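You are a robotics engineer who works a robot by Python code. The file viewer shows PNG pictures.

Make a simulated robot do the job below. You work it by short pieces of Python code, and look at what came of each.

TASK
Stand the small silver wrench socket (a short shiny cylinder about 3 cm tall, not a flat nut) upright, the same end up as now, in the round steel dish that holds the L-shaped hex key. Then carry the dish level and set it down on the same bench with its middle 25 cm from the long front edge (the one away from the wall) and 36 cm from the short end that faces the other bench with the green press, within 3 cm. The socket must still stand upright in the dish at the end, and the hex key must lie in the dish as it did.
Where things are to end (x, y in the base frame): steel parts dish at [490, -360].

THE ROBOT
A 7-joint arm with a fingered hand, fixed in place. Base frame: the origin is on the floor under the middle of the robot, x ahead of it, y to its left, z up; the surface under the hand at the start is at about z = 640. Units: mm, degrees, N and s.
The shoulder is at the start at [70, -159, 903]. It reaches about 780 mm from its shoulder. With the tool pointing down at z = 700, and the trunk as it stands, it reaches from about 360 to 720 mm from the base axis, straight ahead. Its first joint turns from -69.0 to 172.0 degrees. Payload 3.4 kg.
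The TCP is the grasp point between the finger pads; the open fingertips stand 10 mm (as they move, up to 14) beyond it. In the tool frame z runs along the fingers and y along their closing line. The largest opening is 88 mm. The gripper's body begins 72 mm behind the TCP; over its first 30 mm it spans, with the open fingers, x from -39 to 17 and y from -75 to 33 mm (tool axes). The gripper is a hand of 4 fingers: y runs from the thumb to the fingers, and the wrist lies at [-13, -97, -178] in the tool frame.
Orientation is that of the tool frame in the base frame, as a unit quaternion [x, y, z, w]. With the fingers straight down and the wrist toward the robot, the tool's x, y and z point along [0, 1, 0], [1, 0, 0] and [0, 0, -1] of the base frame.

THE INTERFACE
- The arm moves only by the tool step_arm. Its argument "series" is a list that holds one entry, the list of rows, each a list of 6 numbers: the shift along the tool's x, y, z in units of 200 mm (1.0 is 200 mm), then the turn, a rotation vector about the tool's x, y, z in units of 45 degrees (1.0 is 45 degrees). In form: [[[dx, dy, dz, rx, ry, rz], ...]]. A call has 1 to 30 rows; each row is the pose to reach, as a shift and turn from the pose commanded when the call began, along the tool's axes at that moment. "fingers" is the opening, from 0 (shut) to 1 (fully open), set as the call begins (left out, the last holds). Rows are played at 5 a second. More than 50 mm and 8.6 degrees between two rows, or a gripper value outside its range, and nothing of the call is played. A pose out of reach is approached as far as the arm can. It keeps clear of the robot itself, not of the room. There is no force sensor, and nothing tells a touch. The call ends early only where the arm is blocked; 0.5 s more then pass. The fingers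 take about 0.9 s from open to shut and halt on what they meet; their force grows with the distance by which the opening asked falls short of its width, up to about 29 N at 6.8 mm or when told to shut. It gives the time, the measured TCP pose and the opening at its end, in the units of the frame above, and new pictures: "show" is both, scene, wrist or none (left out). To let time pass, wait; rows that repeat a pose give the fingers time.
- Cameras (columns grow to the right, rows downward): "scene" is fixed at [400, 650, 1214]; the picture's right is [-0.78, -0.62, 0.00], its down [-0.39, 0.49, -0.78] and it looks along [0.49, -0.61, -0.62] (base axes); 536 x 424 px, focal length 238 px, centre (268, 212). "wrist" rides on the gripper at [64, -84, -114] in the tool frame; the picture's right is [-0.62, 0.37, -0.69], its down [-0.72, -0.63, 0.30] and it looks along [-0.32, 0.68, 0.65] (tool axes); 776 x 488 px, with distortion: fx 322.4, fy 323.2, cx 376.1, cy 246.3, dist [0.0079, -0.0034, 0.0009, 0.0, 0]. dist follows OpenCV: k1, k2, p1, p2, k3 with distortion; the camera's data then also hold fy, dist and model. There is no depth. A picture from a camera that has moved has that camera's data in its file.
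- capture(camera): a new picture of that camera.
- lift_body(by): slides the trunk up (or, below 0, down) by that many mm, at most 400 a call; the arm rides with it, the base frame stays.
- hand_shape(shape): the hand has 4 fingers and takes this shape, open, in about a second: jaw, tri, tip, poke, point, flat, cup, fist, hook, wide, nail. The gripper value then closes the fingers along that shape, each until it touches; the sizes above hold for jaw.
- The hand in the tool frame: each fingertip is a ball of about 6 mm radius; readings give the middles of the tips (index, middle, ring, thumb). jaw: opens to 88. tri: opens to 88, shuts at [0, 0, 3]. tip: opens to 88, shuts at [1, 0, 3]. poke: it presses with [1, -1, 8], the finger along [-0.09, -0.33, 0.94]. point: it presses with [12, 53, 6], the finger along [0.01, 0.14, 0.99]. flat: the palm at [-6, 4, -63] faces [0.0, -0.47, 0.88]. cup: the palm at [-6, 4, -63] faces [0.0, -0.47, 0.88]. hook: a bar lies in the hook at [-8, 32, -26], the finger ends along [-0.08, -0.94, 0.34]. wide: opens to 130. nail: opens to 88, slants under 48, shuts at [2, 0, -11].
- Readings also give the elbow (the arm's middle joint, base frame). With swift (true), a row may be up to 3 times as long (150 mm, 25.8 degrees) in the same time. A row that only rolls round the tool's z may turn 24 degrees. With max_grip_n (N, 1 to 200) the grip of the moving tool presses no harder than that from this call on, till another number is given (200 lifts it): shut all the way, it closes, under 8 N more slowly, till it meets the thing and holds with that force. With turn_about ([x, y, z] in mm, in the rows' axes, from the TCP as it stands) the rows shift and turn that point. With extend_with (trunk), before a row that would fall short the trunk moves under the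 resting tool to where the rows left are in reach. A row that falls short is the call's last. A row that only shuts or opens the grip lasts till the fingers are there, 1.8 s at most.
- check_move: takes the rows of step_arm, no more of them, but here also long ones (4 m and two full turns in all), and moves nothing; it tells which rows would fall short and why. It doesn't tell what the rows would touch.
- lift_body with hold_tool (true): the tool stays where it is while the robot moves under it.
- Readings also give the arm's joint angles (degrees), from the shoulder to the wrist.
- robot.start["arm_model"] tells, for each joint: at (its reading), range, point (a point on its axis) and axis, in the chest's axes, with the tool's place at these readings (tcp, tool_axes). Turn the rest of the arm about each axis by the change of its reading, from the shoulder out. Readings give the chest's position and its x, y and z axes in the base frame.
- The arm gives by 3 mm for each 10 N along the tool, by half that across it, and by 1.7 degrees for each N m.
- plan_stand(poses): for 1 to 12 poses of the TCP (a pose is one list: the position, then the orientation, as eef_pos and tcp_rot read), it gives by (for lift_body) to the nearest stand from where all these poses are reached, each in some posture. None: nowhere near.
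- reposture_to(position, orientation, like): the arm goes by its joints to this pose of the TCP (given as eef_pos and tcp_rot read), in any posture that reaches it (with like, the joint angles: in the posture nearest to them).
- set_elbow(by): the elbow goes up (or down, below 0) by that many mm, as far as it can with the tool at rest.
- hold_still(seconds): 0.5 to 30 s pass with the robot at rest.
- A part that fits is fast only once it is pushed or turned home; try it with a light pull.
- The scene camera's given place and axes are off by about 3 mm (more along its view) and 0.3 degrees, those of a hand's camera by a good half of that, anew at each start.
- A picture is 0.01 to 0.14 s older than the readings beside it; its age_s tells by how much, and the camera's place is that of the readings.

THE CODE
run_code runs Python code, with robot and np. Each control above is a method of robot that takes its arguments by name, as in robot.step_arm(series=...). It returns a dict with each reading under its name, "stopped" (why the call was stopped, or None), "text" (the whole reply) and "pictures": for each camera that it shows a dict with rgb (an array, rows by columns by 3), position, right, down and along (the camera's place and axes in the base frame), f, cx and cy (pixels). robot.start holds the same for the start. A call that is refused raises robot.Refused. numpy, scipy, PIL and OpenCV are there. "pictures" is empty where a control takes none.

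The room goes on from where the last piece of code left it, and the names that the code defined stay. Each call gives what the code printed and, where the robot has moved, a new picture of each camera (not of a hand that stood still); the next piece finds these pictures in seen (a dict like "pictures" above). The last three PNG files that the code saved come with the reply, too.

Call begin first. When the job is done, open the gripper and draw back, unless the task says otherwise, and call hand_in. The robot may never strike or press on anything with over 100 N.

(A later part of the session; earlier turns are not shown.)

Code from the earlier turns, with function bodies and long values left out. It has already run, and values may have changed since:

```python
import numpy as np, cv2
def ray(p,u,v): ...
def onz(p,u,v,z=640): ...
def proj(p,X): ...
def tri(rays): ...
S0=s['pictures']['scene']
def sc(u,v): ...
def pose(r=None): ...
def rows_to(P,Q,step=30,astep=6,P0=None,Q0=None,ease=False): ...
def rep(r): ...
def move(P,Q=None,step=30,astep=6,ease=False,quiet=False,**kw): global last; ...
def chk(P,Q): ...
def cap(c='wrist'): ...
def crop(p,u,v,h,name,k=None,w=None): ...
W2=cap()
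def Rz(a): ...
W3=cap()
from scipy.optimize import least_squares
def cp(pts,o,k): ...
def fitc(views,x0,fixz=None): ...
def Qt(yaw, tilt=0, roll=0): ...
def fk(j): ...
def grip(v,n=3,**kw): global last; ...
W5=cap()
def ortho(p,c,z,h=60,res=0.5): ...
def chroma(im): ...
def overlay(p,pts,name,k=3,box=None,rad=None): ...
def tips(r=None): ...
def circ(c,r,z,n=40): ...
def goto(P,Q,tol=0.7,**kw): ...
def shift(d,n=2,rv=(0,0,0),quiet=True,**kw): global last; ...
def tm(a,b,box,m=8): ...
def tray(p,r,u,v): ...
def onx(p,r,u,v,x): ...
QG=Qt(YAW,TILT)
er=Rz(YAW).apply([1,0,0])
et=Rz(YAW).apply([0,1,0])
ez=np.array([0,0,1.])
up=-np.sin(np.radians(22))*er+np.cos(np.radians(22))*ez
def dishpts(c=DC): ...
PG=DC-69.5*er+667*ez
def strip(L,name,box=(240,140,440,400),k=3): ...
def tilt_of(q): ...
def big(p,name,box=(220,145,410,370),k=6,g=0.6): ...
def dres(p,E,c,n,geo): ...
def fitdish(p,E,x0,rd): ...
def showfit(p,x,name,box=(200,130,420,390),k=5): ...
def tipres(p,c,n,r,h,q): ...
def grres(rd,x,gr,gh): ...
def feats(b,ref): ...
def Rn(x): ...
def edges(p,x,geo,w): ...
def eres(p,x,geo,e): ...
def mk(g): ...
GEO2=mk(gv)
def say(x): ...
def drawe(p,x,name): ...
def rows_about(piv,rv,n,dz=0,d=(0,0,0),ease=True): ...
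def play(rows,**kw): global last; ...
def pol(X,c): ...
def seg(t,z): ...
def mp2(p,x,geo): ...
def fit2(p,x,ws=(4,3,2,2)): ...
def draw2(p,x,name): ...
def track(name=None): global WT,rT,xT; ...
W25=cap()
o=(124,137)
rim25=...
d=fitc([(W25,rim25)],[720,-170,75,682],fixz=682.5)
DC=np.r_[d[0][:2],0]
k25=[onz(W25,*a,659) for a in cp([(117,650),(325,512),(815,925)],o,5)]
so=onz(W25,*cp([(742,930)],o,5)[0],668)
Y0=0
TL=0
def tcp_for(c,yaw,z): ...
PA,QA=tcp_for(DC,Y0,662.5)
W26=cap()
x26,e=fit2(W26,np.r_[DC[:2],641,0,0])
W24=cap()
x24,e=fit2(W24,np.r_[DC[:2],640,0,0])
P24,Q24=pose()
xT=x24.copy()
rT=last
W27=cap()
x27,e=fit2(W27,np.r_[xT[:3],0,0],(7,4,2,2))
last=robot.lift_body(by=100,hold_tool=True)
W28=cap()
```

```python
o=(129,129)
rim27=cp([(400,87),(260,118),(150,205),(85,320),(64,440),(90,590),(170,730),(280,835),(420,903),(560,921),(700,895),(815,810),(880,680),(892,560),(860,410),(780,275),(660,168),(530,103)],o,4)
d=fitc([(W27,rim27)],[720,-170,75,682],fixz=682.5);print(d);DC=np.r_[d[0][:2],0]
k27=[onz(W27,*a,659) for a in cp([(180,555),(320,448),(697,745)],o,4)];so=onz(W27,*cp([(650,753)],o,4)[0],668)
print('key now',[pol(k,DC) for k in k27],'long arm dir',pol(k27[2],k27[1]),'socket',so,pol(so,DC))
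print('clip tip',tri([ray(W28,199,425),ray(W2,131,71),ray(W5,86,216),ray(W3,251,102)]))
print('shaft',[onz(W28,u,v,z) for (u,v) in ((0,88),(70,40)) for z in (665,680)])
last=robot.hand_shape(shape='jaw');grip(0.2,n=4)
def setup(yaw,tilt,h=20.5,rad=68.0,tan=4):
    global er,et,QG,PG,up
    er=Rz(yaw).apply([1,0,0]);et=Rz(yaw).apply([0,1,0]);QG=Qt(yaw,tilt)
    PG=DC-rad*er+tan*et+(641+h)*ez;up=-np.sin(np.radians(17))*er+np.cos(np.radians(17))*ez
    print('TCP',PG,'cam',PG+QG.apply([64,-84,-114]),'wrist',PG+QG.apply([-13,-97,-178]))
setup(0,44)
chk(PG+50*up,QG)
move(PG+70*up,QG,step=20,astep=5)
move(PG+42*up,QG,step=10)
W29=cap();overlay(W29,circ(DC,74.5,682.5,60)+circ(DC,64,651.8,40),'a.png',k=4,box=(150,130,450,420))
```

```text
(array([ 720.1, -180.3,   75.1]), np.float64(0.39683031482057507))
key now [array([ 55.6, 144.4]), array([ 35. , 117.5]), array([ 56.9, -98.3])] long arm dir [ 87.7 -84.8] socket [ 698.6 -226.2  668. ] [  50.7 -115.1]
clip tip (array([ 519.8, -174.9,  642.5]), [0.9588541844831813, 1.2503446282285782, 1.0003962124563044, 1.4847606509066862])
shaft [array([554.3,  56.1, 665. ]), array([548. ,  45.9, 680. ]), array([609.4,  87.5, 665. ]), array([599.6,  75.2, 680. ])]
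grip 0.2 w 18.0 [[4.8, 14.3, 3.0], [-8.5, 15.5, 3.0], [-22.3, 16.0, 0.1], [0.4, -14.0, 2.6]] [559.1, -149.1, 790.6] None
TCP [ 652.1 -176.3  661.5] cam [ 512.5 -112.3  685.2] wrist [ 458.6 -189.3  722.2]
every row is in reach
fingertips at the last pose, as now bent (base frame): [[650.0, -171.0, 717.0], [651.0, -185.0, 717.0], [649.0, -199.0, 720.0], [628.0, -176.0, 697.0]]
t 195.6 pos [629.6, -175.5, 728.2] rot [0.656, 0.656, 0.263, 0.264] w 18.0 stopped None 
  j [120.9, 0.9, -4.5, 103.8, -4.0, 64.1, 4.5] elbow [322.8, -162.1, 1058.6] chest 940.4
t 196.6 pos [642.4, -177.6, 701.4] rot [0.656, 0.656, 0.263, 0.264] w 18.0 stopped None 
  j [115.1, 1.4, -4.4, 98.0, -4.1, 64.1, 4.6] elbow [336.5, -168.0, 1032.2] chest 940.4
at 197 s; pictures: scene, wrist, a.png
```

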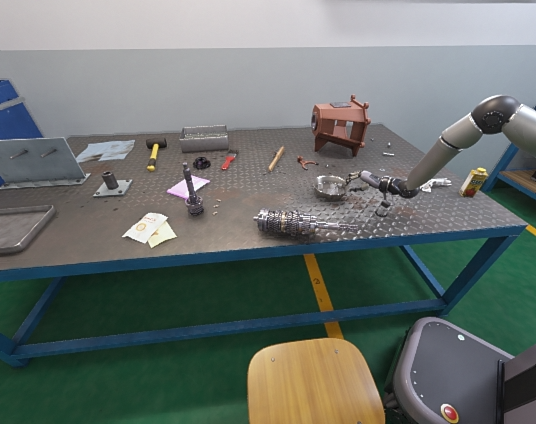

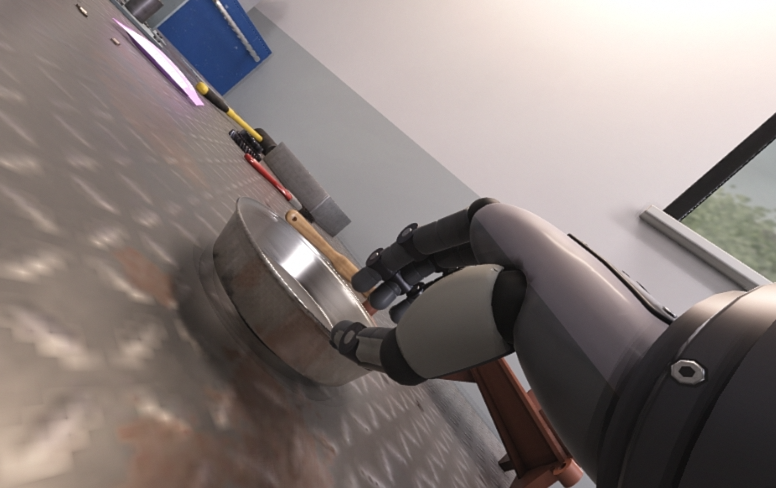

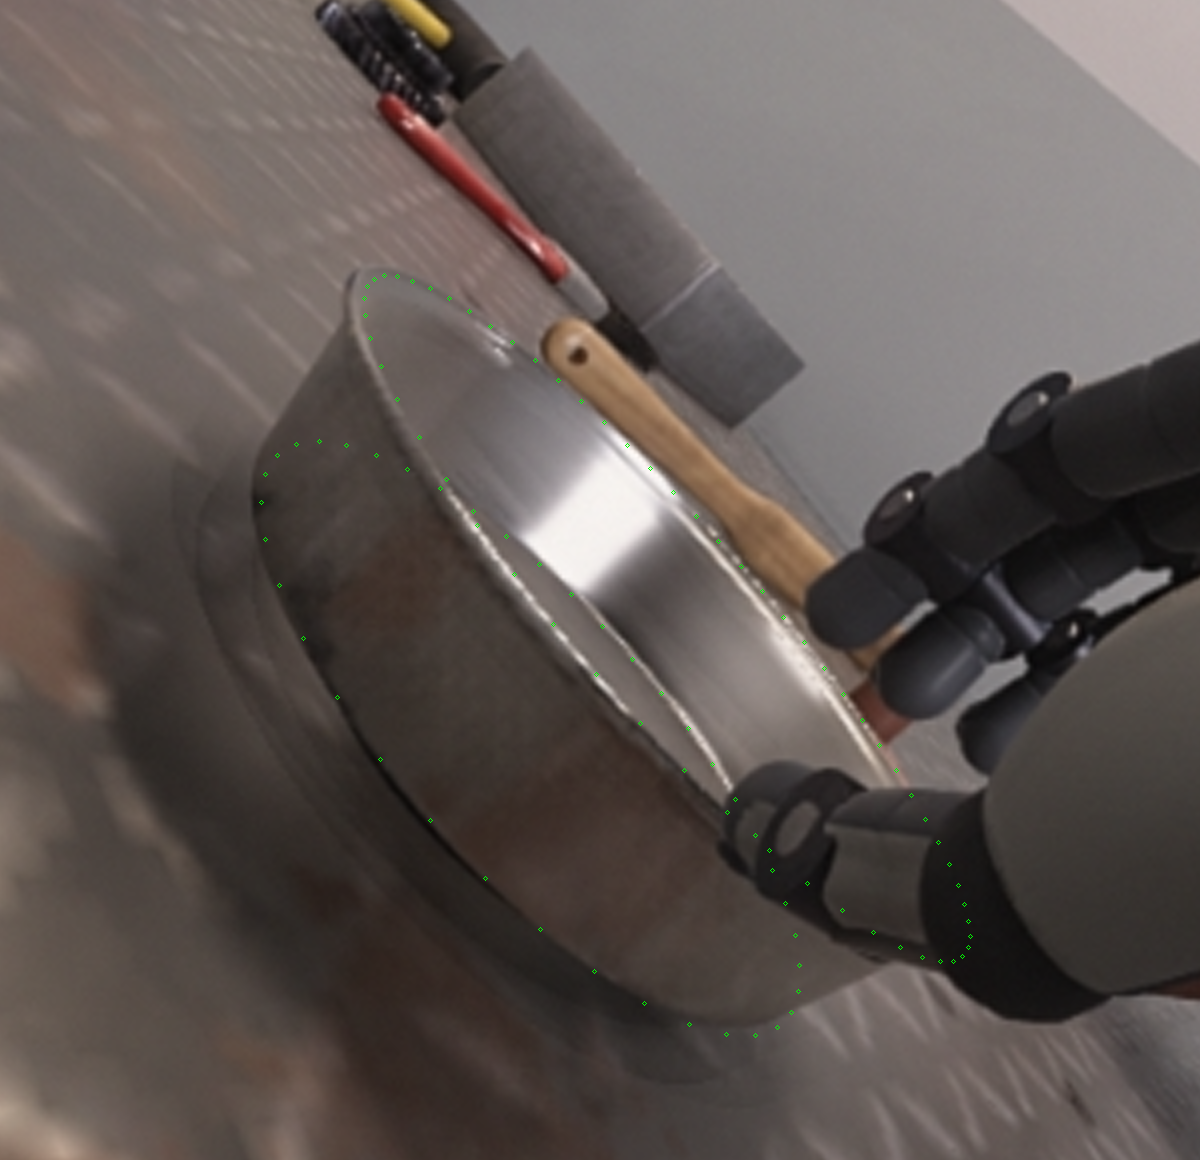

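```python
def mp1(p,x,geo):
    Rm=Rn(x);cl=Rm.inv().apply(p['position']-x[:3]);a0=np.arctan2(cl[1],cl[0]);dist=np.hypot(*cl[:2]);out=[]
    def arc(r,h,as_): return np.stack([r*np.cos(a0+as_),r*np.sin(a0+as_),np.full(len(as_),h)],1)
    def tang(as_): return np.stack([-np.sin(a0+as_),np.cos(a0+as_),0*as_],1)
    for k,as_ in (('base',np.radians(np.linspace(-68,55,22))),('bowl',np.radians(np.r_[np.linspace(-66,8,16),np.linspace(42,58,4)]))):
        out.append((k,arc(*geo[k],as_),tang(as_)))
    as_=np.radians(np.linspace(-55,-5,12)) if cl[2]<geo['rim'][1] else np.radians(np.linspace(-110,-175,12))
    out.append(('rim',arc(*geo['rim'],as_),tang(as_)))
    (r1,h1),(r2,h2)=geo['wall'];sl=(r2-r1)/(h2-h1);rc=r1+sl*(cl[2]-h1);a=-np.arccos(rc/dist)
    A,B=arc(r1,h1,np.array([a]))[0],arc(r2,h2,np.array([a]))[0];t=np.linspace(0.2,0.75,8)[:,None]
    out.append(('wall',A+t*(B-A),np.tile((B-A)/np.linalg.norm(B-A),(8,1))))
    X=np.vstack([o[1] for o in out]);T=np.vstack([o[2] for o in out])
    uv=proj(p,x[:3]+Rm.apply(X));t=proj(p,x[:3]+Rm.apply(X+0.5*T))-uv;t/=np.linalg.norm(t,axis=1)[:,None]
    return uv,np.stack([-t[:,1],t[:,0]],1)
model_pts=mp1
def fit1(p,x,ws=(6,4,2,2)):
    for w in ws:
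        e=edges(p,x,GEO2,w);r=least_squares(lambda v:eres(p,v,GEO2,e),x,loss='cauchy',f_scale=0.6);x=r.x
    return x,float(np.mean(np.minimum(abs(r.fun),1)))
def track(name=None,attached=True):
    global xT,rT,WT
    p=cap();WT=p
    P1,Q1=pose(rT);P2,Q2=pose();dQ=Q2*Q1.inv()
    c=P2+dQ.apply(xT[:3]-P1);n=dQ.apply(Rn(xT).apply([0,0,1]))
    x,e=fit1(p,np.r_[c,n[:2]*57.3])
    if e>0.3:
        for x0 in (xT,np.r_[c+4*et,n[:2]*57.3],np.r_[c-4*et,n[:2]*57.3],np.r_[c-3*ez,n[:2]*57.3+2.5*er[:2]],np.r_[c-9*et,n[:2]*57.3]):
            x2,e2=fit1(p,x0.copy())
            if e2<e: x,e=x2,e2
            if e<0.25: break
    xT=x;rT=last;n=np.r_[x[3:],0]+[0.5,0,0];yv=Q2.apply([0,1,0]);r_=np.r_[yv[:2],0];r_/=np.linalg.norm(r_);t_=np.cross(ez,r_)
    low=x[2]-641-44*np.sin(np.radians(np.linalg.norm(n)))
    print(f"  t {last['time']} dish {x[:3]} droop {n@r_:.1f} roll {n@t_:.1f} low {low:.1f} side {(x[:3]-P2)@t_:.1f} res {e:.2f} | tcp {last['eef_pos']} tilt {np.degrees(np.arcsin(yv[2])):.1f} tips {last['fingertips']}")
    if name: drawe(p,x,name)
    return dict(droop=n@r_,roll=n@t_,low=low,side=(x[:3]-P2)@t_,res=e,x=x)
PG=PG+[-0.7,1,0]
move(PG+20*up,QG,step=6,quiet=True)
move(PG+5*up,QG,step=5,quiet=True);grip(0.16,n=2)
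move(PG,QG,step=3)
xT=np.r_[DC[:2],641,0,0];rT=last
k=track('a.png');print(tips())
Sb=cap('scene');crop(Sb,*proj(Sb,pose()[0]+[-60,0,0]),40,'c.png',k=12,w=60)
```

```text
grip 0.16 w 11.3 [[4.7, 13.4, 4.5], [-9.6, 12.8, 4.2], [-23.1, 14.4, 0.6], [-0.3, -13.5, 2.8]] [649.3, -174.9, 666.4] None
t 201.0 pos [651.1, -173.8, 661.4] rot [0.656, 0.655, 0.265, 0.265] w 12.2 stopped None 
  j [106.8, 1.5, -3.7, 90.0, -3.3, 64.3, 4.2] elbow [345.4, -170.7, 993.8] chest 940.4
  t 201.0 dish [ 722.7 -178.4  641.3] droop -0.3 roll -0.3 low -0.0 side -4.5 res 0.28 | tcp [651.1, -173.8, 661.4] tilt 44.0 tips [[4.7, 13.4, 4.5], [-9.6, 12.8, 4.2], [-23.1, 14.4, 0.6], [-0.2, -14.3, 2.3]]
[[ 663.9 -169.1  667.5]
 [ 663.2 -183.4  667.3]
 [ 661.8 -196.9  671. ]
 [ 642.4 -174.   649.8]]
c.png origin 300 161 scale 12
at 201 s; pictures: scene, wrist, a.png, c.png
```

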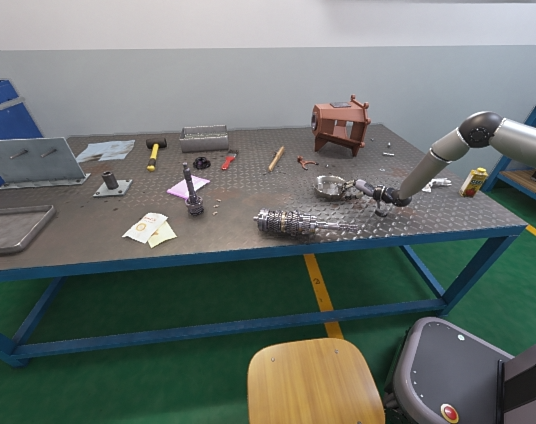

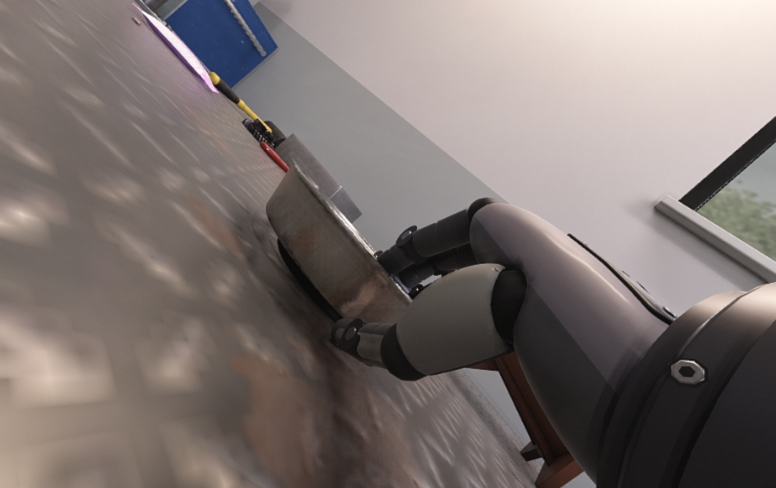

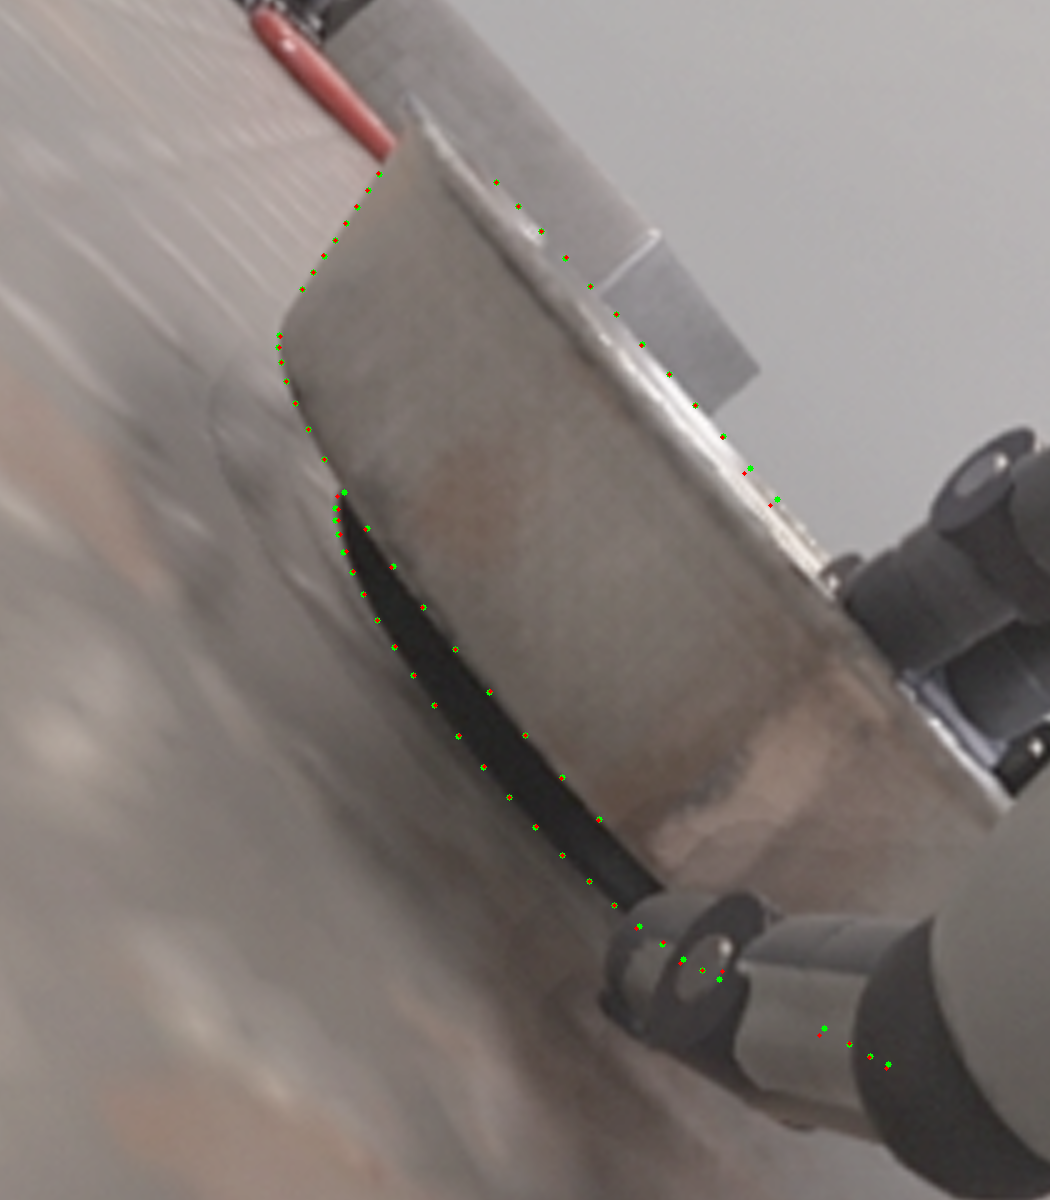

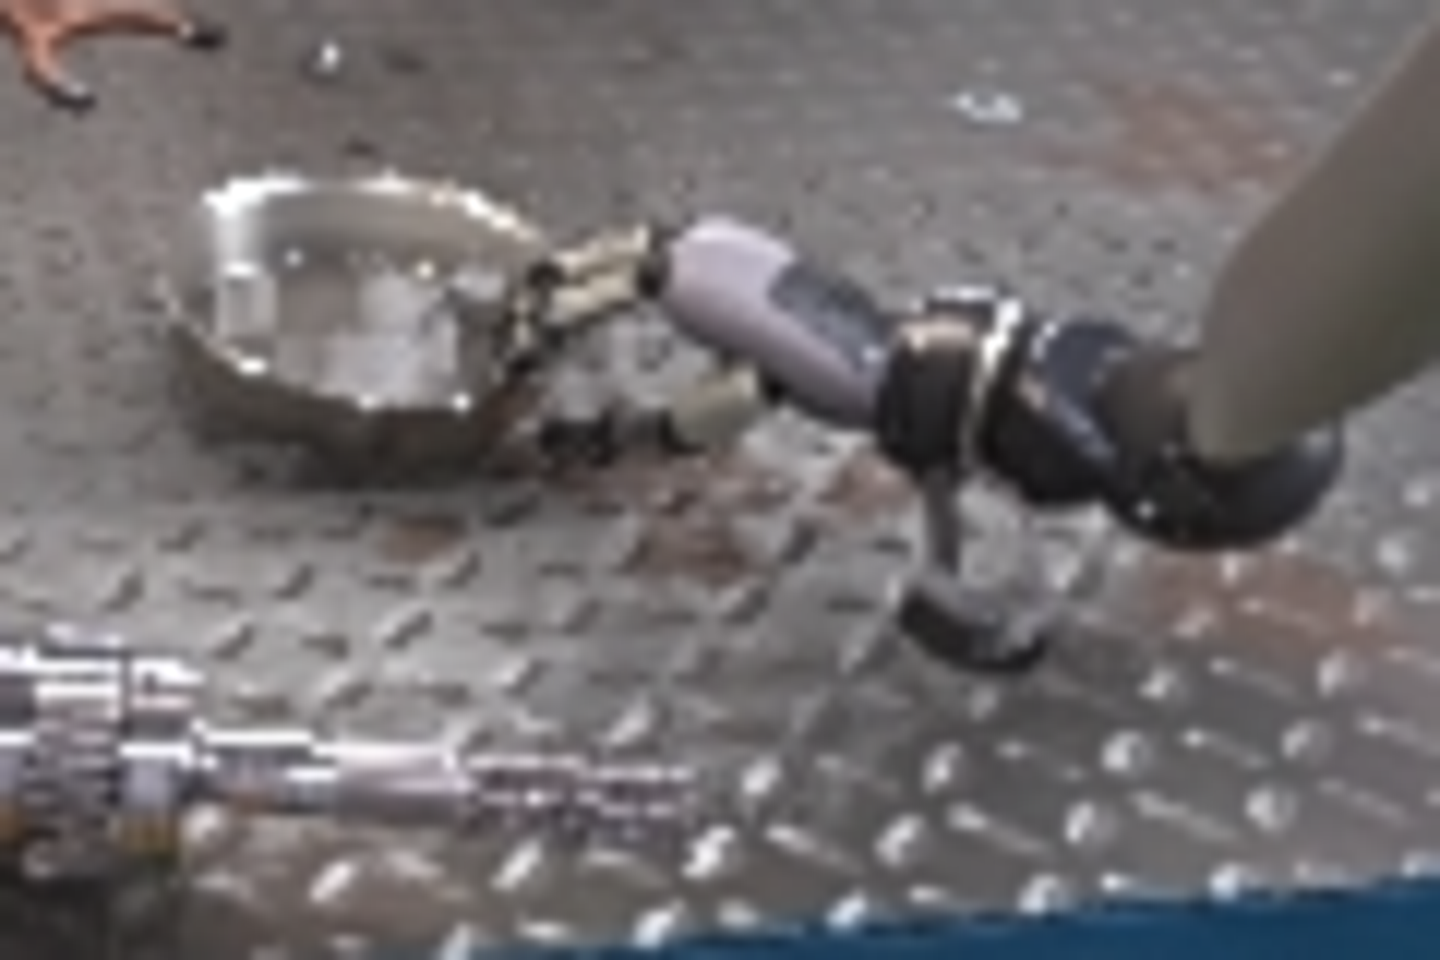

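```python
shift(2.5*er,n=2);track()
grip(0.0,n=6,max_grip_n=4);track()
for F in (8,11,14):
    grip(0.0,n=4,max_grip_n=F);k=track('a.png')
    if abs(k['side']+4.5)>6: break
```

```text
t 201.6 dish [ 723.8 -178.9  641. ] droop -0.4 roll -0.4 low -0.3 side -3.1 res 0.29 | tcp [652.6, -175.6, 661.0] tilt 44.0 tips [[4.7, 13.4, 4.5], [-9.6, 12.8, 4.2], [-23.1, 14.4, 0.6], [-0.2, -14.3, 2.3]]
grip 0.0 w 1.7 [[4.7, 6.2, 2.3], [-8.6, 5.5, 3.5], [-22.7, 10.6, -0.2], [-0.6, -7.8, 1.9]] [652.9, -175.5, 661.1] None
  t 203.4 dish [ 719.1 -179.2  641.7] droop 0.0 roll -0.2 low 0.6 side -3.7 res 0.37 | tcp [652.9, -175.5, 661.1] tilt 43.8 tips [[4.7, 6.2, 2.3], [-8.6, 5.5, 3.5], [-22.7, 10.6, -0.2], [-0.6, -7.8, 1.9]]
grip 0.0 w 0.1 [[6.2, 6.4, 3.5], [-8.6, 5.5, 3.5], [-22.7, 10.6, -0.2], [0.6, -7.7, 3.6]] [652.8, -175.5, 661.3] None
  t 204.3 dish [ 722.8 -179.6  641. ] droop -0.3 roll -0.2 low -0.3 side -4.1 res 0.26 | tcp [652.8, -175.5, 661.3] tilt 43.7 tips [[6.2, 6.4, 3.5], [-8.6, 5.5, 3.5], [-22.7, 10.6, -0.2], [0.6, -7.7, 3.6]]
grip 0.0 w 1.3 [[3.5, 5.1, 2.9], [-9.0, 6.0, 3.9], [-23.4, 9.3, 0.3], [0.3, -5.8, 2.1]] [652.8, -175.1, 661.1] None
  t 205.5 dish [ 722.8 -179.7  641.3] droop -0.6 roll -0.4 low -0.3 side -4.7 res 0.25 | tcp [652.8, -175.1, 661.1] tilt 43.7 tips [[3.5, 5.1, 2.9], [-9.0, 6.0, 3.9], [-23.4, 9.3, 0.3], [0.3, -5.8, 2.1]]
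grip 0.0 w 1.2 [[5.9, 5.4, 2.5], [-8.9, 5.3, 2.7], [-23.4, 9.3, 0.3], [0.3, -5.8, 2.1]] [653.0, -175.2, 661.0] None
  t 206.8 dish [ 722.4 -180.5  641.9] droop -1.3 roll -0.5 low -0.2 side -5.3 res 0.26 | tcp [653.0, -175.2, 661.0] tilt 43.7 tips [[5.9, 5.4, 2.5], [-8.9, 5.3, 2.7], [-23.4, 9.3, 0.3], [0.3, -5.8, 2.1]]
at 207 s; pictures: scene, wrist, a.png
```

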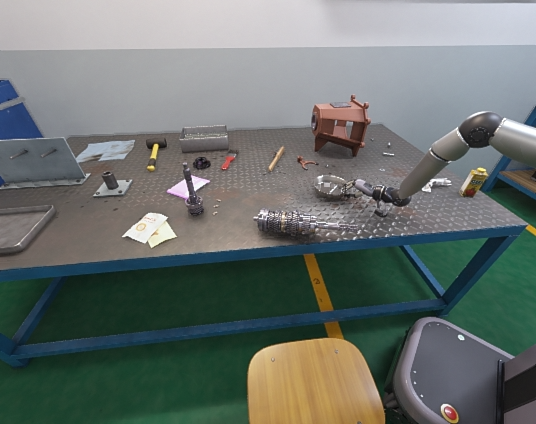

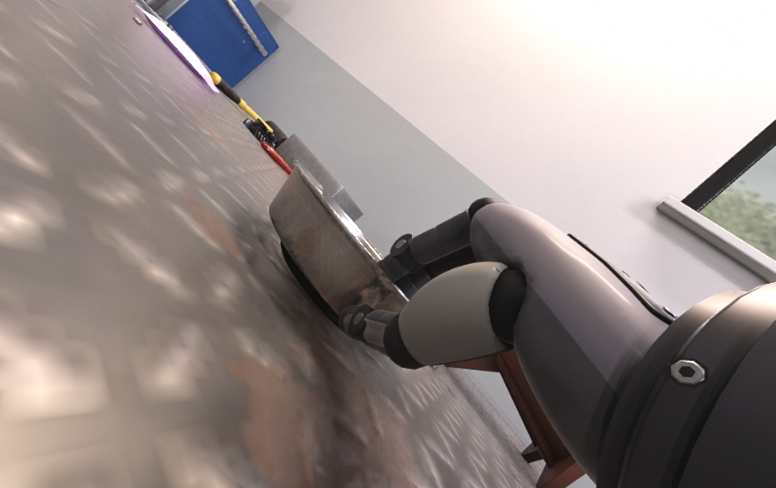

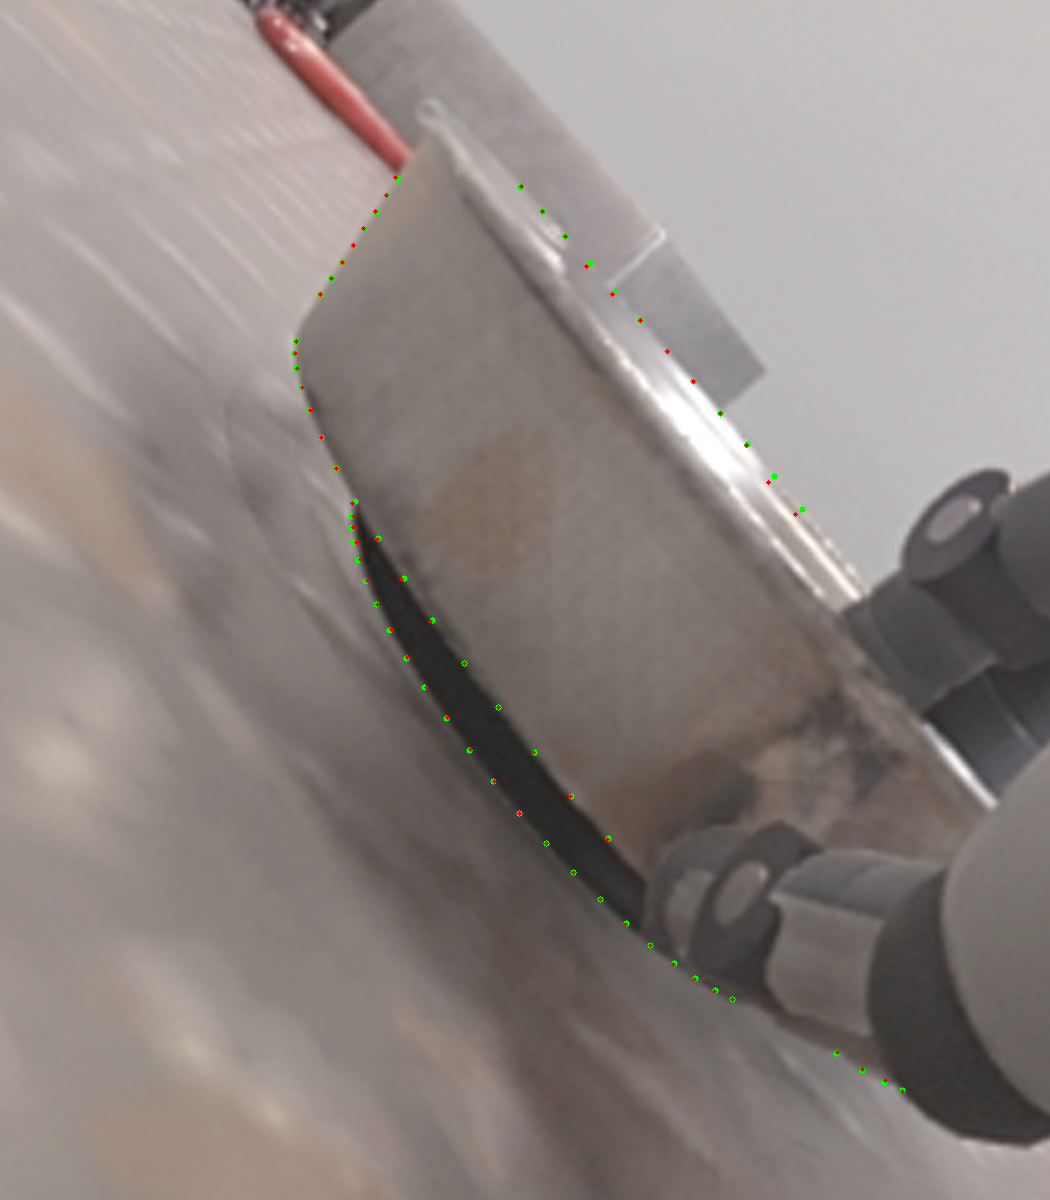

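```python
for i in range(3):
    shift([0,0,2.5],n=2);k=track('a.png')
    if abs(k['side']+4.5)>8 or k['res']>0.5: print('stop');break
```

```text
t 207.7 dish [ 724.3 -182.1  641.3] droop 0.0 roll -0.9 low -0.4 side -6.3 res 0.18 | tcp [654.4, -175.7, 661.9] tilt 43.5 tips [[5.9, 5.4, 2.5], [-8.9, 5.3, 2.7], [-22.3, 8.2, 0.6], [0.3, -5.8, 2.1]]
  t 208.4 dish [ 725.2 -183.8  643. ] droop 0.7 roll -4.5 low -1.4 side -9.6 res 0.29 | tcp [654.9, -174.2, 667.3] tilt 43.4 tips [[2.4, 5.0, 3.3], [-9.7, 3.9, 3.5], [-21.9, 7.0, 0.1], [0.3, -5.8, 2.1]]
  t 209.3 dish [ 723.4 -181.5  641.4] droop 2.6 roll -1.3 low -1.9 side -6.6 res 0.23 | tcp [653.6, -174.9, 669.5] tilt 43.4 tips [[3.9, 3.1, 2.5], [-8.8, 3.7, 2.1], [-21.9, 7.0, 0.1], [0.3, -5.8, 2.1]]
at 209 s; pictures: scene, wrist, a.png
```

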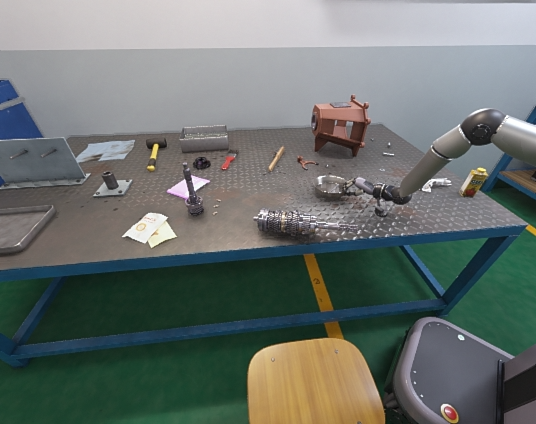

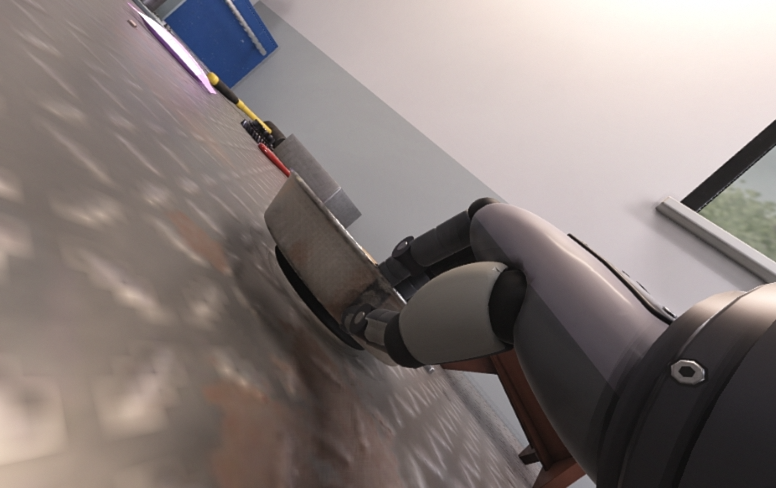

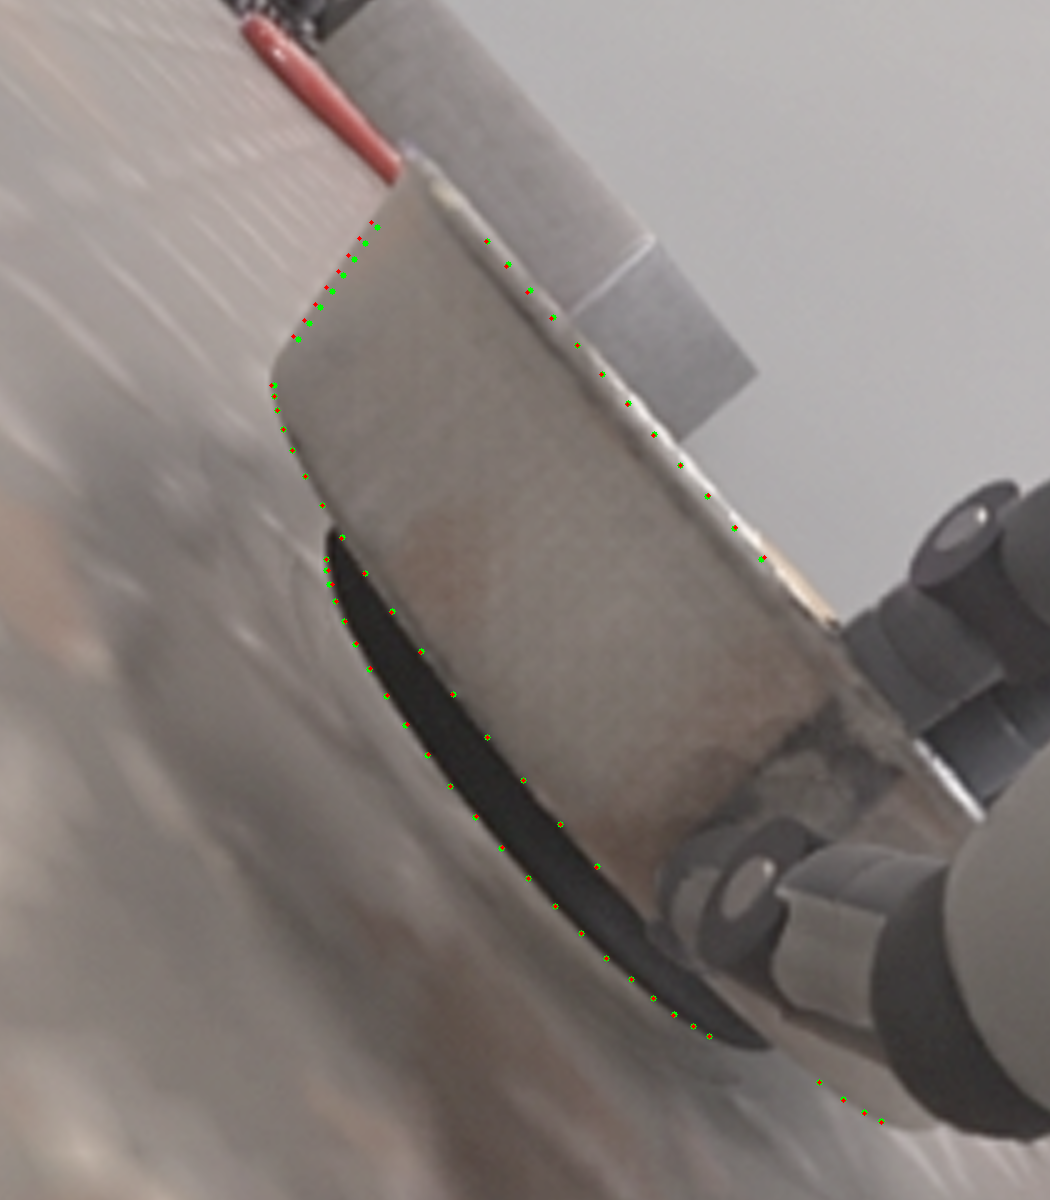

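```python
grip(0.0,n=3,max_grip_n=18);k=track()
for i in range(2):
    if abs(k['side']+4.5)>9 or k['res']>0.5: print('stop');break
    shift([0,0,0],n=2,rv=-2*et);k=track('a.png')
```

```text
grip 0.0 w 0.0 [[2.7, 3.2, 1.9], [-9.7, 3.4, 1.8], [-22.9, 6.6, -0.2], [-0.2, -4.7, 2.0]] [653.5, -174.6, 669.5] None
code58:10: RuntimeWarning: invalid value encountered in arccos
  (r1,h1),(r2,h2)=geo['wall'];sl=(r2-r1)/(h2-h1);rc=r1+sl*(cl[2]-h1);a=-np.arccos(rc/dist)
  t 210.0 dish [ 724.7 -182.6  641.3] droop 2.1 roll -1.7 low -1.8 side -8.0 res 0.21 | tcp [653.5, -174.6, 669.5] tilt 43.4 tips [[2.7, 3.2, 1.9], [-9.7, 3.4, 1.8], [-22.9, 6.6, -0.2], [-0.2, -4.7, 2.0]]
  t 211.0 dish [ 726.6 -185.1  645.5] droop -0.2 roll -1.3 low 3.5 side -10.3 res 0.25 | tcp [654.0, -175.3, 669.6] tilt 45.7 tips [[2.7, 3.2, 1.9], [-9.7, 3.4, 1.8], [-22.9, 6.6, -0.2], [-0.2, -4.7, 2.0]]
  t 211.9 dish [ 725.8 -182.9  649.1] droop -2.5 roll -2.3 low 5.5 side -7.8 res 0.28 | tcp [654.0, -175.3, 669.7] tilt 48.2 tips [[2.7, 3.2, 1.9], [-9.7, 3.4, 1.8], [-22.9, 6.6, -0.2], [-0.2, -4.7, 2.0]]
at 212 s; pictures: scene, wrist, a.png
```

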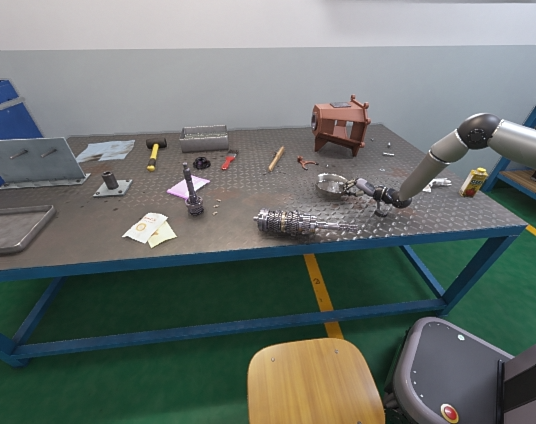

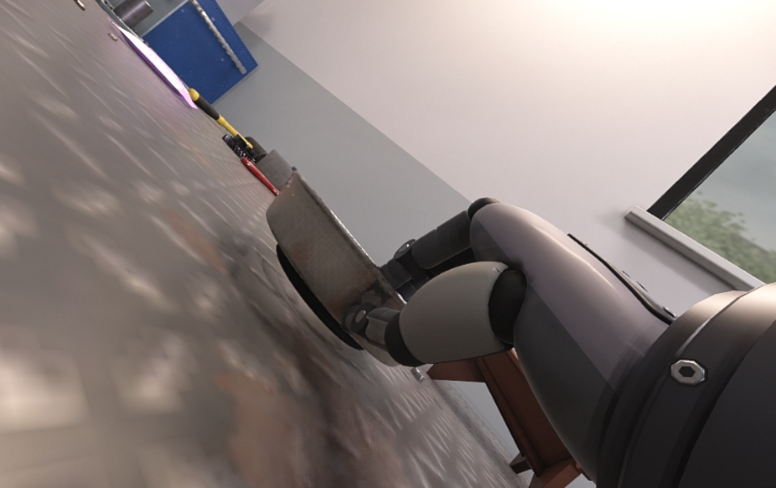

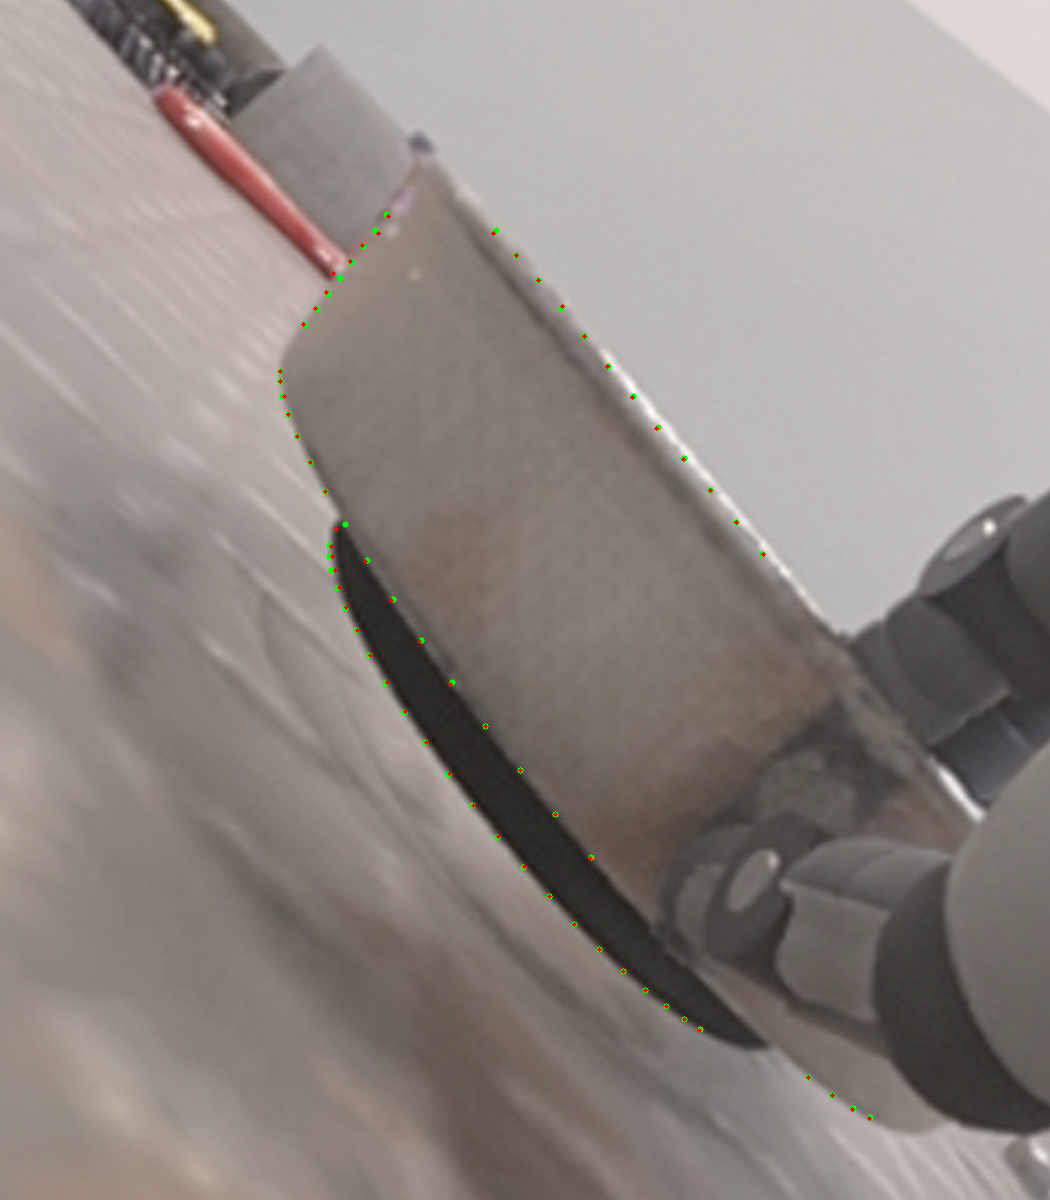

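```python
def level(k,dz=0,n=3):
    P,Q=pose();yv=Q.apply([0,1,0]);r_=np.r_[yv[:2],0];r_/=np.linalg.norm(r_);t_=np.cross(ez,r_)
    rv=-k['droop']*t_+k['roll']*r_
    return rows_about(k['x'][:3]+[0,0,10],rv,n,dz=dz,ease=False)
def playq(rows,**kw):
    global last
    last=robot.step_arm(series=[rows],**kw)
    if last['stopped']: print(last['text'])
k['roll']*=0.8
playq(level(k,dz=3));k=track()
if abs(k['side']+6)<8 and k['res']<0.45 and k['low']>5:
    c=k['x'][:3];d=np.array([630,-255,c[2]])-c
    playq(rows_about(c,[0,0,28],16,d=d));k=track('a.png');rep(last)
```

```text
t 213.0 dish [ 725.8 -184.6  650.6] droop 0.0 roll -0.1 low 9.5 side -11.5 res 0.24 | tcp [653.5, -175.5, 673.7] tilt 45.5 tips [[2.7, 3.2, 1.9], [-9.7, 3.4, 1.8], [-22.9, 6.6, -0.2], [-0.2, -4.7, 2.0]]
  t 216.6 dish [ 628.  -254.5  652.8] droop -0.9 roll -1.2 low 10.7 side -9.3 res 0.22 | tcp [562.9, -281.1, 675.1] tilt 45.5 tips [[2.7, 3.2, 1.9], [-9.7, 3.4, 1.8], [-22.9, 5.8, -1.4], [-0.2, -4.7, 2.0]]
t 216.6 pos [562.9, -281.1, 675.1] rot [0.469, 0.794, 0.325, 0.211] w 0.0 stopped None 
  j [105.8, 16.6, -25.7, 90.0, -50.1, 88.1, 23.5] elbow [329.7, -248.9, 990.0] chest 940.0
at 217 s; pictures: scene, wrist, a.png
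```

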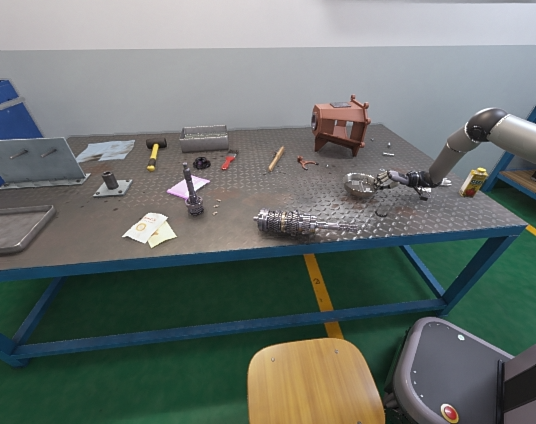

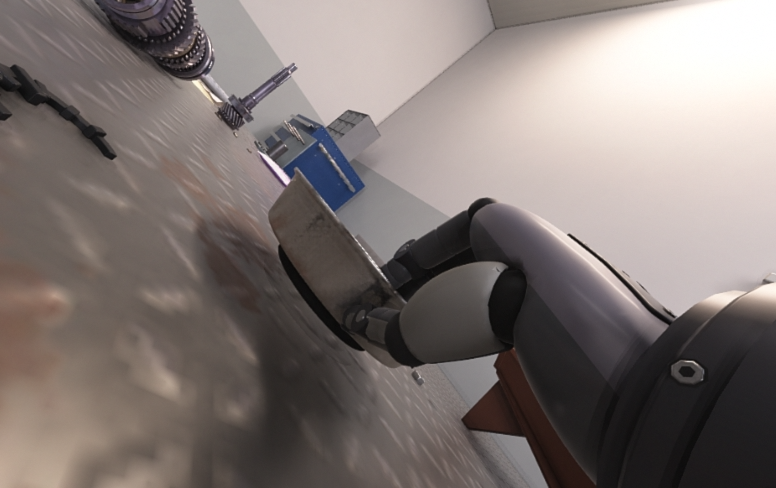

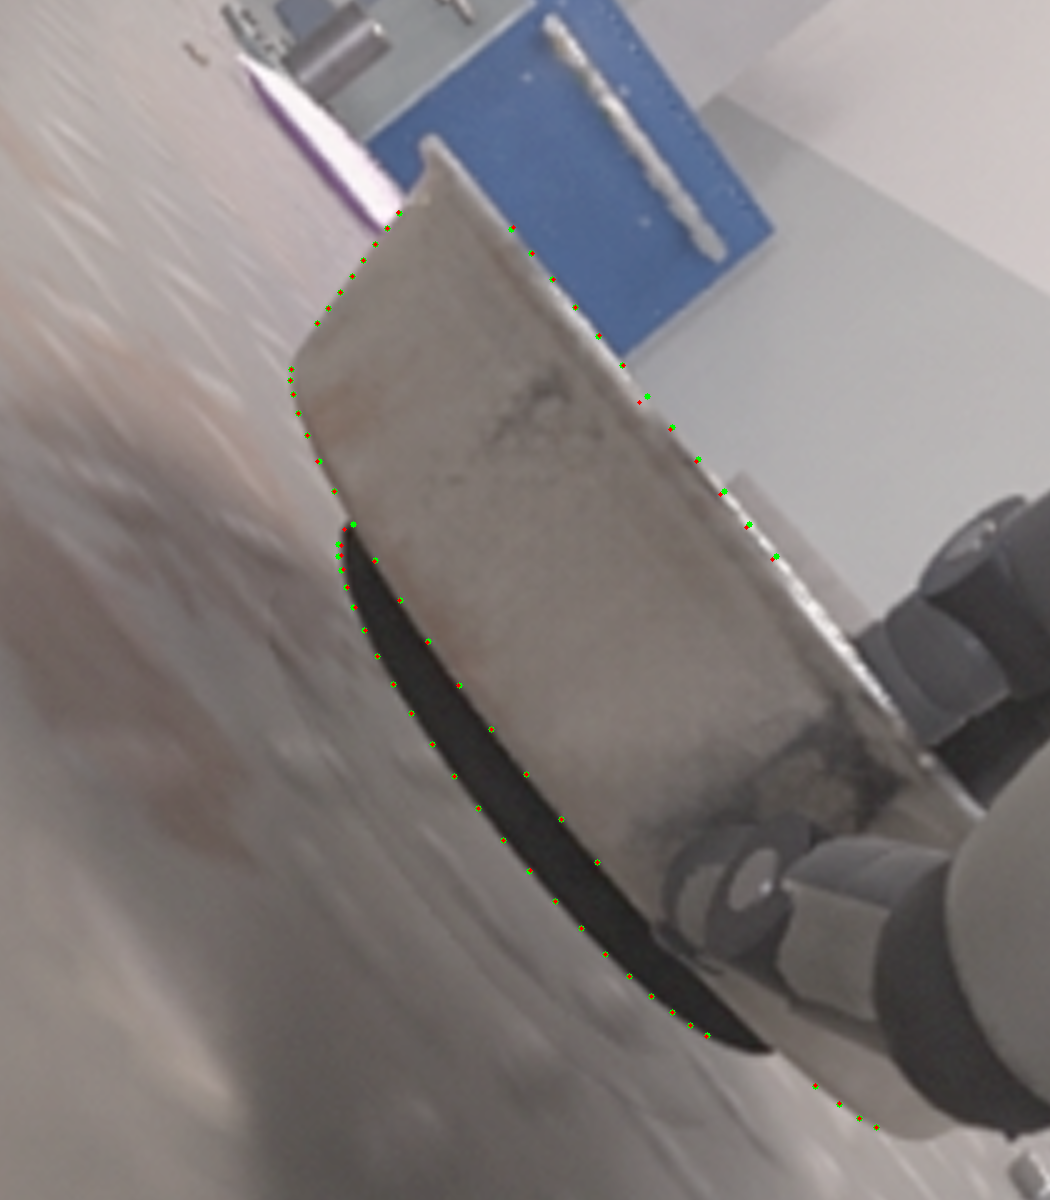

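```python
def putdown(k):
    playq(level(k,dz=-(k['x'][2]-641)+3,n=5));k=track()
    playq(rows_about(k['x'][:3],[0,0,0],3,dz=-(k['x'][2]-641)-1.5,ease=False));k=track()
    return k
k=putdown(k)
```

```text
t 217.9 dish [ 628.  -255.5  643.7] droop 0.1 roll 0.5 low 2.4 side -13.2 res 0.19 | tcp [563.3, -279.6, 667.2] tilt 44.7 tips [[2.7, 3.2, 1.9], [-9.7, 3.4, 1.8], [-22.9, 5.8, -1.4], [-0.2, -4.7, 2.0]]
  t 218.7 dish [ 629.2 -255.9  641.2] droop -0.8 roll -0.1 low -0.4 side -13.3 res 0.20 | tcp [562.3, -281.2, 663.2] tilt 44.7 tips [[3.8, 2.8, 3.0], [-8.8, 3.9, 2.5], [-22.9, 5.8, -1.4], [-0.2, -4.7, 2.0]]
at 219 s; pictures: scene, wrist
```

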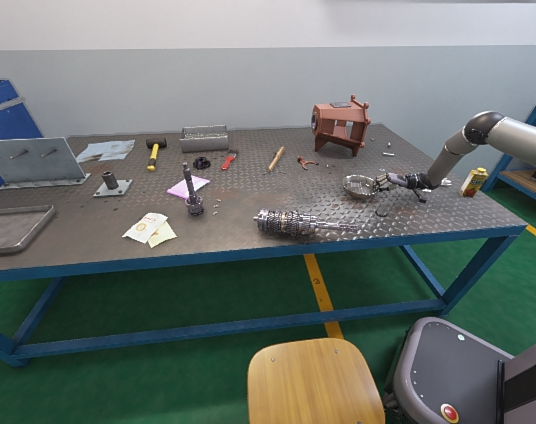

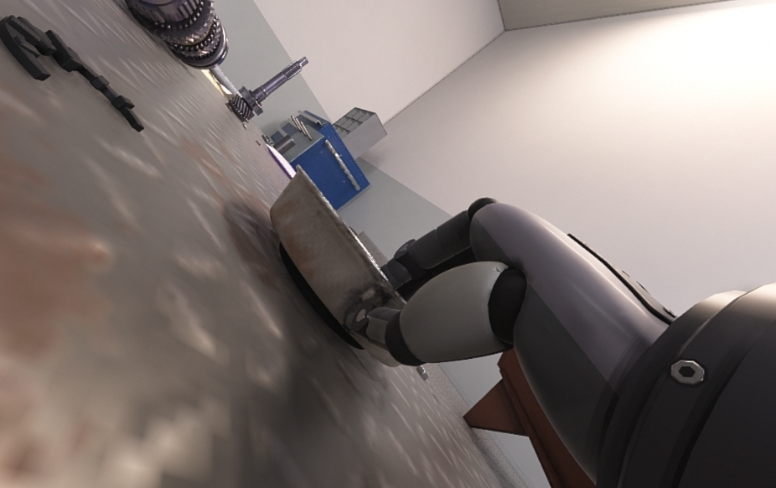

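```python
def release():
    grip(0.0,n=2,max_grip_n=10);grip(0.0,n=2,max_grip_n=4)
    grip(0.08,n=2);grip(0.17,n=3)
    return track('a.png')
k=release()
for t in tips(): print(pol(t,k['x']),round(t[2]-641,1))
```

```text
grip 0.0 w 0.0 [[6.4, 4.3, 4.0], [-8.8, 3.9, 2.5], [-22.3, 5.9, -0.2], [-0.2, -4.7, 2.0]] [562.4, -281.3, 663.3] None
grip 0.0 w 0.6 [[5.2, 3.8, 3.4], [-9.0, 5.1, 3.3], [-22.9, 6.9, -1.0], [-1.3, -5.8, 2.2]] [562.3, -281.2, 663.5] None
grip 0.08 w 7.2 [[4.1, 6.9, 3.2], [-8.8, 7.3, 1.8], [-22.6, 9.4, 0.1], [-0.7, -9.8, 2.8]] [563.0, -280.9, 662.7] None
grip 0.17 w 17.9 [[5.3, 12.7, 2.6], [-10.1, 13.3, 2.9], [-23.2, 13.4, -0.4], [0.0, -15.1, 2.3]] [563.4, -280.8, 662.7] None
  t 222.9 dish [ 625.9 -256.3  641.9] droop -0.7 roll -0.6 low 0.2 side -11.6 res 0.29 | tcp [563.4, -280.8, 662.7] tilt 44.9 tips [[5.3, 12.7, 2.6], [-10.1, 13.3, 2.9], [-23.2, 13.4, -0.4], [0.0, -15.1, 2.3]]
[  57.5 -165.5] 28.5
[  55.2 -149.9] 29.6
[  59.3 -137.4] 32.7
[  76.  -157.2] 9.4
at 223 s; pictures: scene, wrist, a.png
```

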